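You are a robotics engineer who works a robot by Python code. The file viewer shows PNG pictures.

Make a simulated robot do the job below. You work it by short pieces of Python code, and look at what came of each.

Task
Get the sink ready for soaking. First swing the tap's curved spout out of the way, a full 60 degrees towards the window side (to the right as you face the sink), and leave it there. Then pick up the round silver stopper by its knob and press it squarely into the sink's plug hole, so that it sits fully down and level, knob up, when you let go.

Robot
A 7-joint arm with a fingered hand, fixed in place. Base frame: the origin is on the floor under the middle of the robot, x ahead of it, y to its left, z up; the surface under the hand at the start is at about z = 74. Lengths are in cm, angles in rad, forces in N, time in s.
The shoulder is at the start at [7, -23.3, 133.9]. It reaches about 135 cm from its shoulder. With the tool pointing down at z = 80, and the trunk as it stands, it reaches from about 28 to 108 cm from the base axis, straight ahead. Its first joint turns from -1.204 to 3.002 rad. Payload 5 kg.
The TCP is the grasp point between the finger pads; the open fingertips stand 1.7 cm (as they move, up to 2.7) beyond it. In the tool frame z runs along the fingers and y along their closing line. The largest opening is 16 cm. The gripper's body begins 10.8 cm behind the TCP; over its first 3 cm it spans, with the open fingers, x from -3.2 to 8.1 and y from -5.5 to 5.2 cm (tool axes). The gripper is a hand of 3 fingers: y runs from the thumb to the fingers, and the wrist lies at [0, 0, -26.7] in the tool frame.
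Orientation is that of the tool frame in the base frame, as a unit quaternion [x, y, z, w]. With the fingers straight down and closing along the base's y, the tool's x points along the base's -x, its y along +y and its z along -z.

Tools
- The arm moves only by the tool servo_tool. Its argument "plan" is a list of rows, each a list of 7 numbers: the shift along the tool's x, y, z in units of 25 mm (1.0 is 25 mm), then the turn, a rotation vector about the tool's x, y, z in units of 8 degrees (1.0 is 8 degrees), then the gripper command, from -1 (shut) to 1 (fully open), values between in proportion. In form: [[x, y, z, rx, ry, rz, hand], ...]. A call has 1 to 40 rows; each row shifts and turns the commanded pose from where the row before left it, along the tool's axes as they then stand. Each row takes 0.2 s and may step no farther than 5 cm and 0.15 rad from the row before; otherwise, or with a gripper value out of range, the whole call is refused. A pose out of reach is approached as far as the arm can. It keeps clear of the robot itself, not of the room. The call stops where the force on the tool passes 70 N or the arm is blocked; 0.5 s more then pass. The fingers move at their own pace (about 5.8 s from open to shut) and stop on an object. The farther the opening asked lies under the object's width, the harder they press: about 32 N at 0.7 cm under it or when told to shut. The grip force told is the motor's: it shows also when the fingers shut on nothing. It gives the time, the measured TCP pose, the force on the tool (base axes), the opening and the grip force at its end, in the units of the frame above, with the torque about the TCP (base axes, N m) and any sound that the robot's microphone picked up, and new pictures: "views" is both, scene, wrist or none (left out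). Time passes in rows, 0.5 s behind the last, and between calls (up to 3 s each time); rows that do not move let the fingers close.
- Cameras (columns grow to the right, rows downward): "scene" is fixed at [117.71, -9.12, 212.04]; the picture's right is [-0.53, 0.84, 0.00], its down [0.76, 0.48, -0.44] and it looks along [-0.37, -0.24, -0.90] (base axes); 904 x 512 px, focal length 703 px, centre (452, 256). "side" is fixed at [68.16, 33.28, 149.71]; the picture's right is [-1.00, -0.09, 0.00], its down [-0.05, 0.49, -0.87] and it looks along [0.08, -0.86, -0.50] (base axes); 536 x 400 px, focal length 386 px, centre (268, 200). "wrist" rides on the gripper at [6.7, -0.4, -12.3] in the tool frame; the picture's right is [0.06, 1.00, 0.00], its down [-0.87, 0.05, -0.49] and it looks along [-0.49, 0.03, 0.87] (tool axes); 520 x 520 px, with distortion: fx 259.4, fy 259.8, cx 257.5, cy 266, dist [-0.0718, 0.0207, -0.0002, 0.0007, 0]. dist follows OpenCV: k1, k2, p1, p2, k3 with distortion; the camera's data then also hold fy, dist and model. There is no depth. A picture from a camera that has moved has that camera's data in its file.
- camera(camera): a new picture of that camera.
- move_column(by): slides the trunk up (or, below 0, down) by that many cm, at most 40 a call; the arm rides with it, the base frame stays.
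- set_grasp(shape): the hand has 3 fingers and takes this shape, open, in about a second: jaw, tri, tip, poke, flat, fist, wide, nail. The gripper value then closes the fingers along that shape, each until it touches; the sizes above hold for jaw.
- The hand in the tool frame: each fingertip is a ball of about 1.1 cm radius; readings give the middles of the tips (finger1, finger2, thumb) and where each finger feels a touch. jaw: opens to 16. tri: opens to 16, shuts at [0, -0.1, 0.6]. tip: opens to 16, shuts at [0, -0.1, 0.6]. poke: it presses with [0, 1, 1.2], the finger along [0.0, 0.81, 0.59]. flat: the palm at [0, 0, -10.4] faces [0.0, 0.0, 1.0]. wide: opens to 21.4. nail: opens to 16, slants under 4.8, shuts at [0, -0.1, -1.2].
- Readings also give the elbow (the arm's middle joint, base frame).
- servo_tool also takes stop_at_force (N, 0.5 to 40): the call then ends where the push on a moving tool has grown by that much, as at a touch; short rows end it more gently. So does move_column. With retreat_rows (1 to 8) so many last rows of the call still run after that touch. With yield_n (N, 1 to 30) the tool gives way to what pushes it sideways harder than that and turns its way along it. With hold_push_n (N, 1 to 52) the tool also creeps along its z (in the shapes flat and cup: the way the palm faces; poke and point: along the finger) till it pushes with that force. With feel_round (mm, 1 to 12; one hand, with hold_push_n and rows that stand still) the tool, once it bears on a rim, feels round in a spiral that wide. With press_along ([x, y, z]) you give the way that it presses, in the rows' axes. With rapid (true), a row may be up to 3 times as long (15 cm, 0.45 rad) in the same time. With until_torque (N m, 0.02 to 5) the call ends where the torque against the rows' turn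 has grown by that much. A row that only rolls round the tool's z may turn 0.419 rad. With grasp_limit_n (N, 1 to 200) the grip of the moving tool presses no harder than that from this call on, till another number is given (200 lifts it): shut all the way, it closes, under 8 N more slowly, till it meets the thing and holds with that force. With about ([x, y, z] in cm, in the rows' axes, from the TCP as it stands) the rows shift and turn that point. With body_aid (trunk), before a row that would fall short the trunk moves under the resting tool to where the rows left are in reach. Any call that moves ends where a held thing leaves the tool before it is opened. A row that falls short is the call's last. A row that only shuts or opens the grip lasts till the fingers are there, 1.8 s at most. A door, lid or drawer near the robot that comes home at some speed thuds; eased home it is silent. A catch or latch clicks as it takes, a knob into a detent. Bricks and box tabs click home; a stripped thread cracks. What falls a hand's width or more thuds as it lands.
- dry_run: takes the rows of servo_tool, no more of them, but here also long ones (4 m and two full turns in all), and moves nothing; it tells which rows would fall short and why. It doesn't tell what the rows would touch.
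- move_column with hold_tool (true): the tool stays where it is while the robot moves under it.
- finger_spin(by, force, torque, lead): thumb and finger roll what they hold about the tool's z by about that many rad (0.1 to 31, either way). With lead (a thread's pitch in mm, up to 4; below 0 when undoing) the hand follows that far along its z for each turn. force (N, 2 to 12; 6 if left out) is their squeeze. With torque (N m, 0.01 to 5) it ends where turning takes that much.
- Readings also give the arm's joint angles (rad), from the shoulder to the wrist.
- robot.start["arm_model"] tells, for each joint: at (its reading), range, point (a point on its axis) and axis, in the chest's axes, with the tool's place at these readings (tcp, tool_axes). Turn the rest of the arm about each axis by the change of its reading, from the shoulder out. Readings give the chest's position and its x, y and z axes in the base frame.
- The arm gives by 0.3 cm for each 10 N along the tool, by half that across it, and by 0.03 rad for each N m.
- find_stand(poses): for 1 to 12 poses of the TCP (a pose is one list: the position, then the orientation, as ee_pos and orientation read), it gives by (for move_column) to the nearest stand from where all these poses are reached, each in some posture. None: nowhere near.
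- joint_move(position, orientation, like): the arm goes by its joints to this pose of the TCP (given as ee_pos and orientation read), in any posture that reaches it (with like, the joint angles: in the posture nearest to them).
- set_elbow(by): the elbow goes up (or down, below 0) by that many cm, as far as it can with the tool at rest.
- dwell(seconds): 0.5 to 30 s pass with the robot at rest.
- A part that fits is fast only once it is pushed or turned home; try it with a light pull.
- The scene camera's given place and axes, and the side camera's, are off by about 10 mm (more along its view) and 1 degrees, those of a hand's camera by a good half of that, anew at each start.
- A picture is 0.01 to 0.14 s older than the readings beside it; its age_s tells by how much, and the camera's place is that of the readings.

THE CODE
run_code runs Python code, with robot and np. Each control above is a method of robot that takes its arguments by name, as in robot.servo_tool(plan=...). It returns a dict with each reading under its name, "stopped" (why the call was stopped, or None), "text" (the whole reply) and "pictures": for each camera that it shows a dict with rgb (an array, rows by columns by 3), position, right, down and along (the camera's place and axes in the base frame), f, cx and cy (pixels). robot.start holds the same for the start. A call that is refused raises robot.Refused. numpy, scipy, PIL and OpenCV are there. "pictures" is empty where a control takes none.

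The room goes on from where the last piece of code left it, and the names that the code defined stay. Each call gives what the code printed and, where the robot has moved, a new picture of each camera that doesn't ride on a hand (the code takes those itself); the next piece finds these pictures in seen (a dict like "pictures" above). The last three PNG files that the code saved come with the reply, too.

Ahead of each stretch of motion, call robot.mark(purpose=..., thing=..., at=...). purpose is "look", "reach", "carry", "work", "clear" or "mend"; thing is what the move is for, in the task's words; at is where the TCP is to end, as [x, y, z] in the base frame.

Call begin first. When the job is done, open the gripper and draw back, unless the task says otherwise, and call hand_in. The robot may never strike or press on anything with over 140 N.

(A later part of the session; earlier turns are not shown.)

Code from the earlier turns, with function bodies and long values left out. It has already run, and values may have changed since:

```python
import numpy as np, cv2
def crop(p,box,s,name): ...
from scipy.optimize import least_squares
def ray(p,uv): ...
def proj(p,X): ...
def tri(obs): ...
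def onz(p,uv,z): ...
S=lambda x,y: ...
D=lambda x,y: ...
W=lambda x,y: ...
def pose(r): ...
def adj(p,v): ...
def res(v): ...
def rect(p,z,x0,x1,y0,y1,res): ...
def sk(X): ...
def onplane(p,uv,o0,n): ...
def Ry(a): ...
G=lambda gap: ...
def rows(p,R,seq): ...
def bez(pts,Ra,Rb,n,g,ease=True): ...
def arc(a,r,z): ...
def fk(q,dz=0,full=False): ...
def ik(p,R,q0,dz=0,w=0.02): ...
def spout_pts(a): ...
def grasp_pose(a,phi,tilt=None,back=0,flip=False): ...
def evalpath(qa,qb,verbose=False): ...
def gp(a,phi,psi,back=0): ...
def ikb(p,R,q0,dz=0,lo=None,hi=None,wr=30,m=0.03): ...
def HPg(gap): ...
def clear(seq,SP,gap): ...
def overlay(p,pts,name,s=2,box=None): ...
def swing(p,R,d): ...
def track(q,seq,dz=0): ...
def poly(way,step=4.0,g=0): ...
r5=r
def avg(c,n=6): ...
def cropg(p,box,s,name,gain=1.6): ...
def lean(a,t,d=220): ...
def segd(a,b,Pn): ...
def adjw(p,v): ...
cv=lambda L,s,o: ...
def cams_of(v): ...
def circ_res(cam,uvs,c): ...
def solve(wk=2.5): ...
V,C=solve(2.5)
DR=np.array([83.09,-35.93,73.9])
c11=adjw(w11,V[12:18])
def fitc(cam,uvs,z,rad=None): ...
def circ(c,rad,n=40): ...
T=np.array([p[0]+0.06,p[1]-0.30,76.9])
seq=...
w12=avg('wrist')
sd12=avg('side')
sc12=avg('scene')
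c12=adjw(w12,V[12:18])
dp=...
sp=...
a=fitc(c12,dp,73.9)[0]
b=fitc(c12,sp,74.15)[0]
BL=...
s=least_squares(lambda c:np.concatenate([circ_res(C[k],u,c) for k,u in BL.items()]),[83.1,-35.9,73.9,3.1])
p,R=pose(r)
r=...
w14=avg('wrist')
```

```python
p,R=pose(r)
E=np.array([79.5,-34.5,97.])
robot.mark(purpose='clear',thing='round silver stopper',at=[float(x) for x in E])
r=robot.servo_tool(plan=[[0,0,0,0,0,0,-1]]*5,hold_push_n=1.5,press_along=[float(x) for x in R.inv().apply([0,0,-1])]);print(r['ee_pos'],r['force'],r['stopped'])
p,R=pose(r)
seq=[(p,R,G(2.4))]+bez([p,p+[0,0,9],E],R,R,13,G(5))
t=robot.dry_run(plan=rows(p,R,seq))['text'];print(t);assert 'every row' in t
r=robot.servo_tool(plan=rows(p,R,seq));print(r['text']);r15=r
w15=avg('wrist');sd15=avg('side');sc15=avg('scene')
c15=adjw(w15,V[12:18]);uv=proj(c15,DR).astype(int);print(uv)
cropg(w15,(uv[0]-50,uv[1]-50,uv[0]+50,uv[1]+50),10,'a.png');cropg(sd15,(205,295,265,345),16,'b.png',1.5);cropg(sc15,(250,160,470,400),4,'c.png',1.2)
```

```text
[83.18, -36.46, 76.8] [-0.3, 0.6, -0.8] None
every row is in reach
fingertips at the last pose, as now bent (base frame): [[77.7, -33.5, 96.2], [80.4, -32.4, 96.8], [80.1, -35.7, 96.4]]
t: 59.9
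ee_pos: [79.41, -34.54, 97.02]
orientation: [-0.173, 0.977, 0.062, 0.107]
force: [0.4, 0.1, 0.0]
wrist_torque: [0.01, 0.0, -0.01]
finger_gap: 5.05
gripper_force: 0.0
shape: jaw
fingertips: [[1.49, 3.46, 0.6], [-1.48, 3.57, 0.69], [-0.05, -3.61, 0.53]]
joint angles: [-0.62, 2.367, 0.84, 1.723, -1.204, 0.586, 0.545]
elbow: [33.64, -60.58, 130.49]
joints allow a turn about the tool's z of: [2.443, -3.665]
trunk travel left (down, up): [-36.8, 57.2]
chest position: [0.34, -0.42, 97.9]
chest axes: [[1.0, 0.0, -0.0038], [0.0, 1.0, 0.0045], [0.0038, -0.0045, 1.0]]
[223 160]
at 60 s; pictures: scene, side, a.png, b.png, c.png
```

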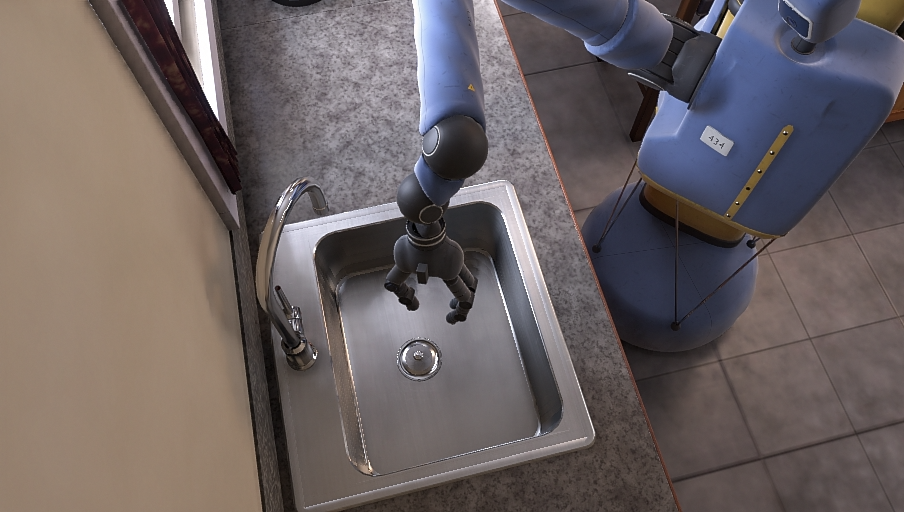

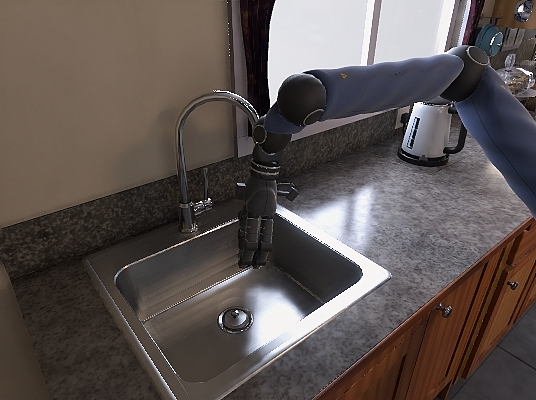

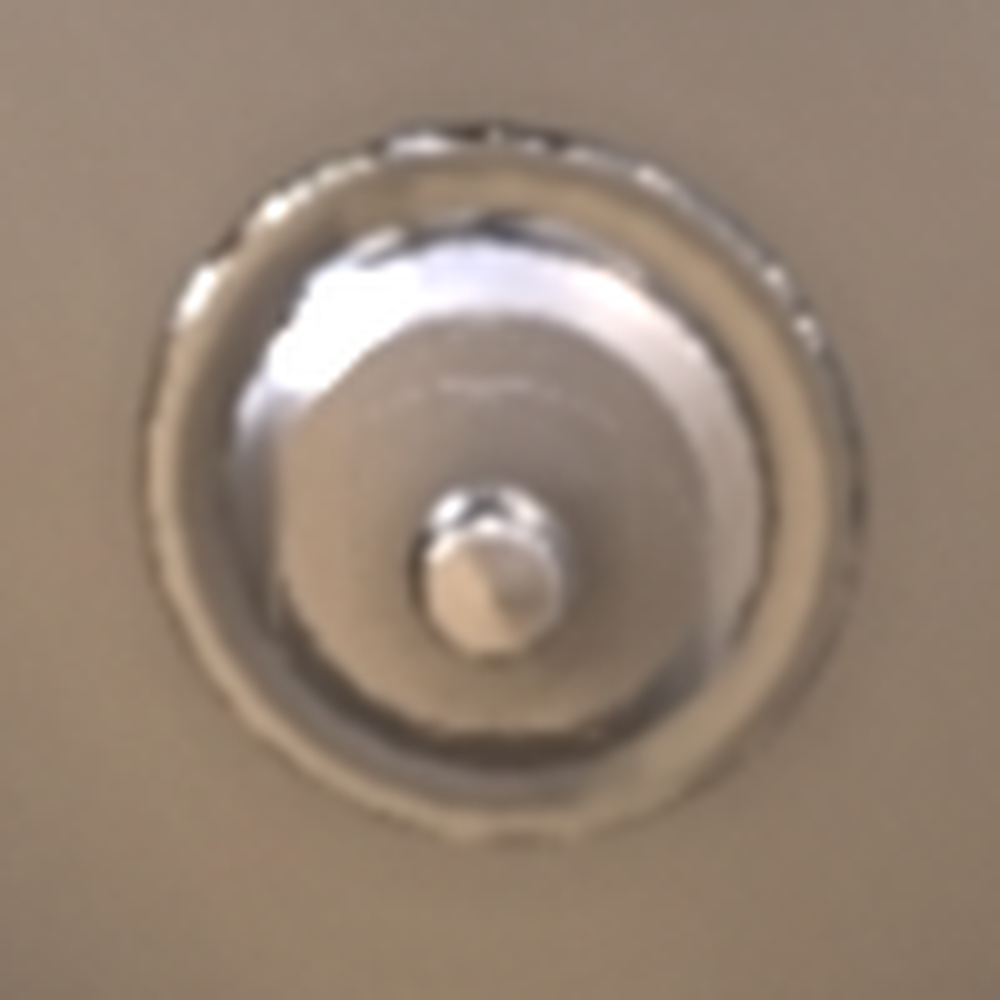

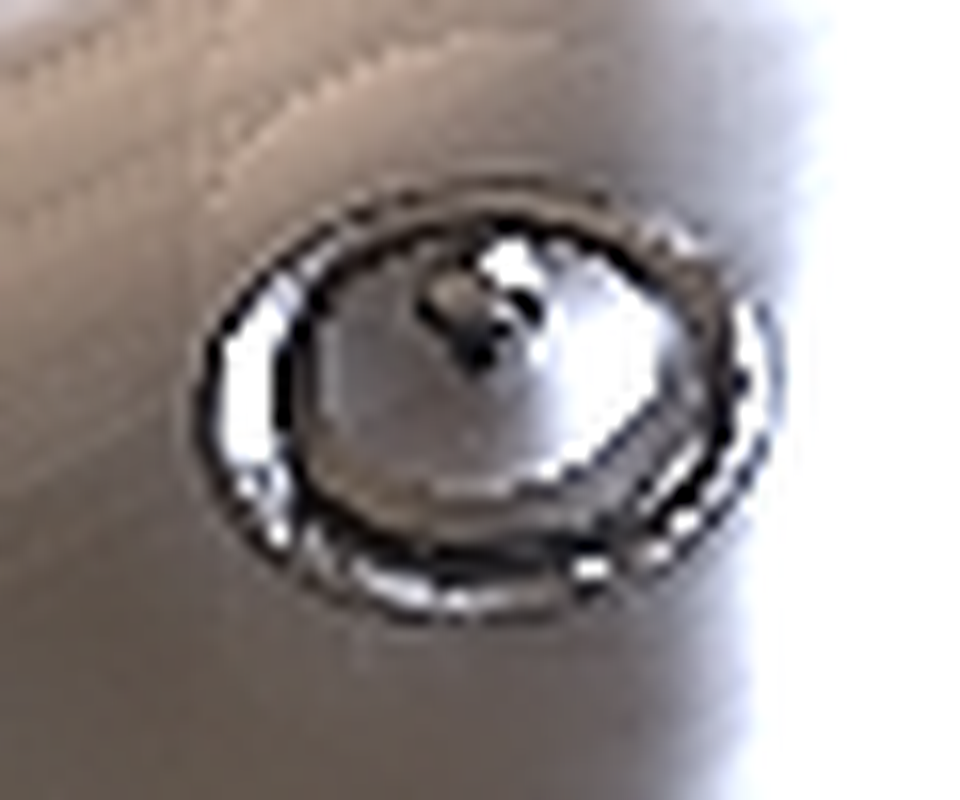

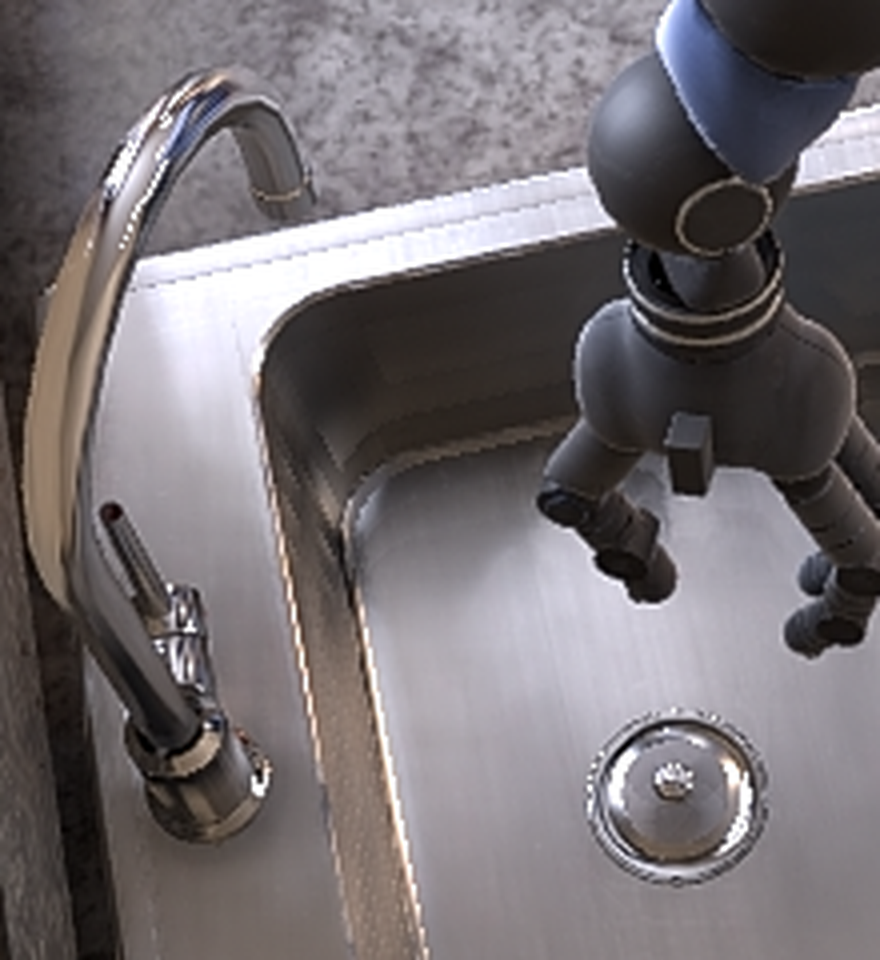

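```python
X,e=tri([(C['scene'],(250+674/4,160+781/4)),(C['side'],(205+482/16,295+288/16)),(c15,(uv[0]-50+49.3,uv[1]-50+57.2))]);print('knob',X.round(2),e,'hole',DR)
Nz,e=tri([(C['scene'],(250+693/10,160+432/10)),(C['side'],(215+525/12,85+738/12))]);pv=np.array([97.75,-50.57])
print('swing',np.degrees(np.arctan2(Nz[1]-pv[1],Nz[0]-pv[0]))%360-np.degrees(np.arctan2(-37.06-pv[1],84.26-pv[0])),Nz.round(2),e)
g=lambda p:np.asarray(p['rgb'],float)[170:220,280:335].mean(2)
print('spout change since release',np.abs(g(sc15)-g(r5['pictures']['scene'])).mean())
```

```text
knob [ 83.18 -36.05  76.06] [array([-0. ,  0.2]), array([ 0.2, -0. ]), array([0. , 0.1])] hole [ 83.09 -35.93  73.9 ]
swing 60.609043051731305 [ 79.2  -55.74 113.05] [array([0. , 0.1]), array([ 0., -0.])]
spout change since release 5.1162626262626265
at 60 s; pictures: none, as the robot has not moved
```

Request:
hand_in()

```text
Handed in.
```

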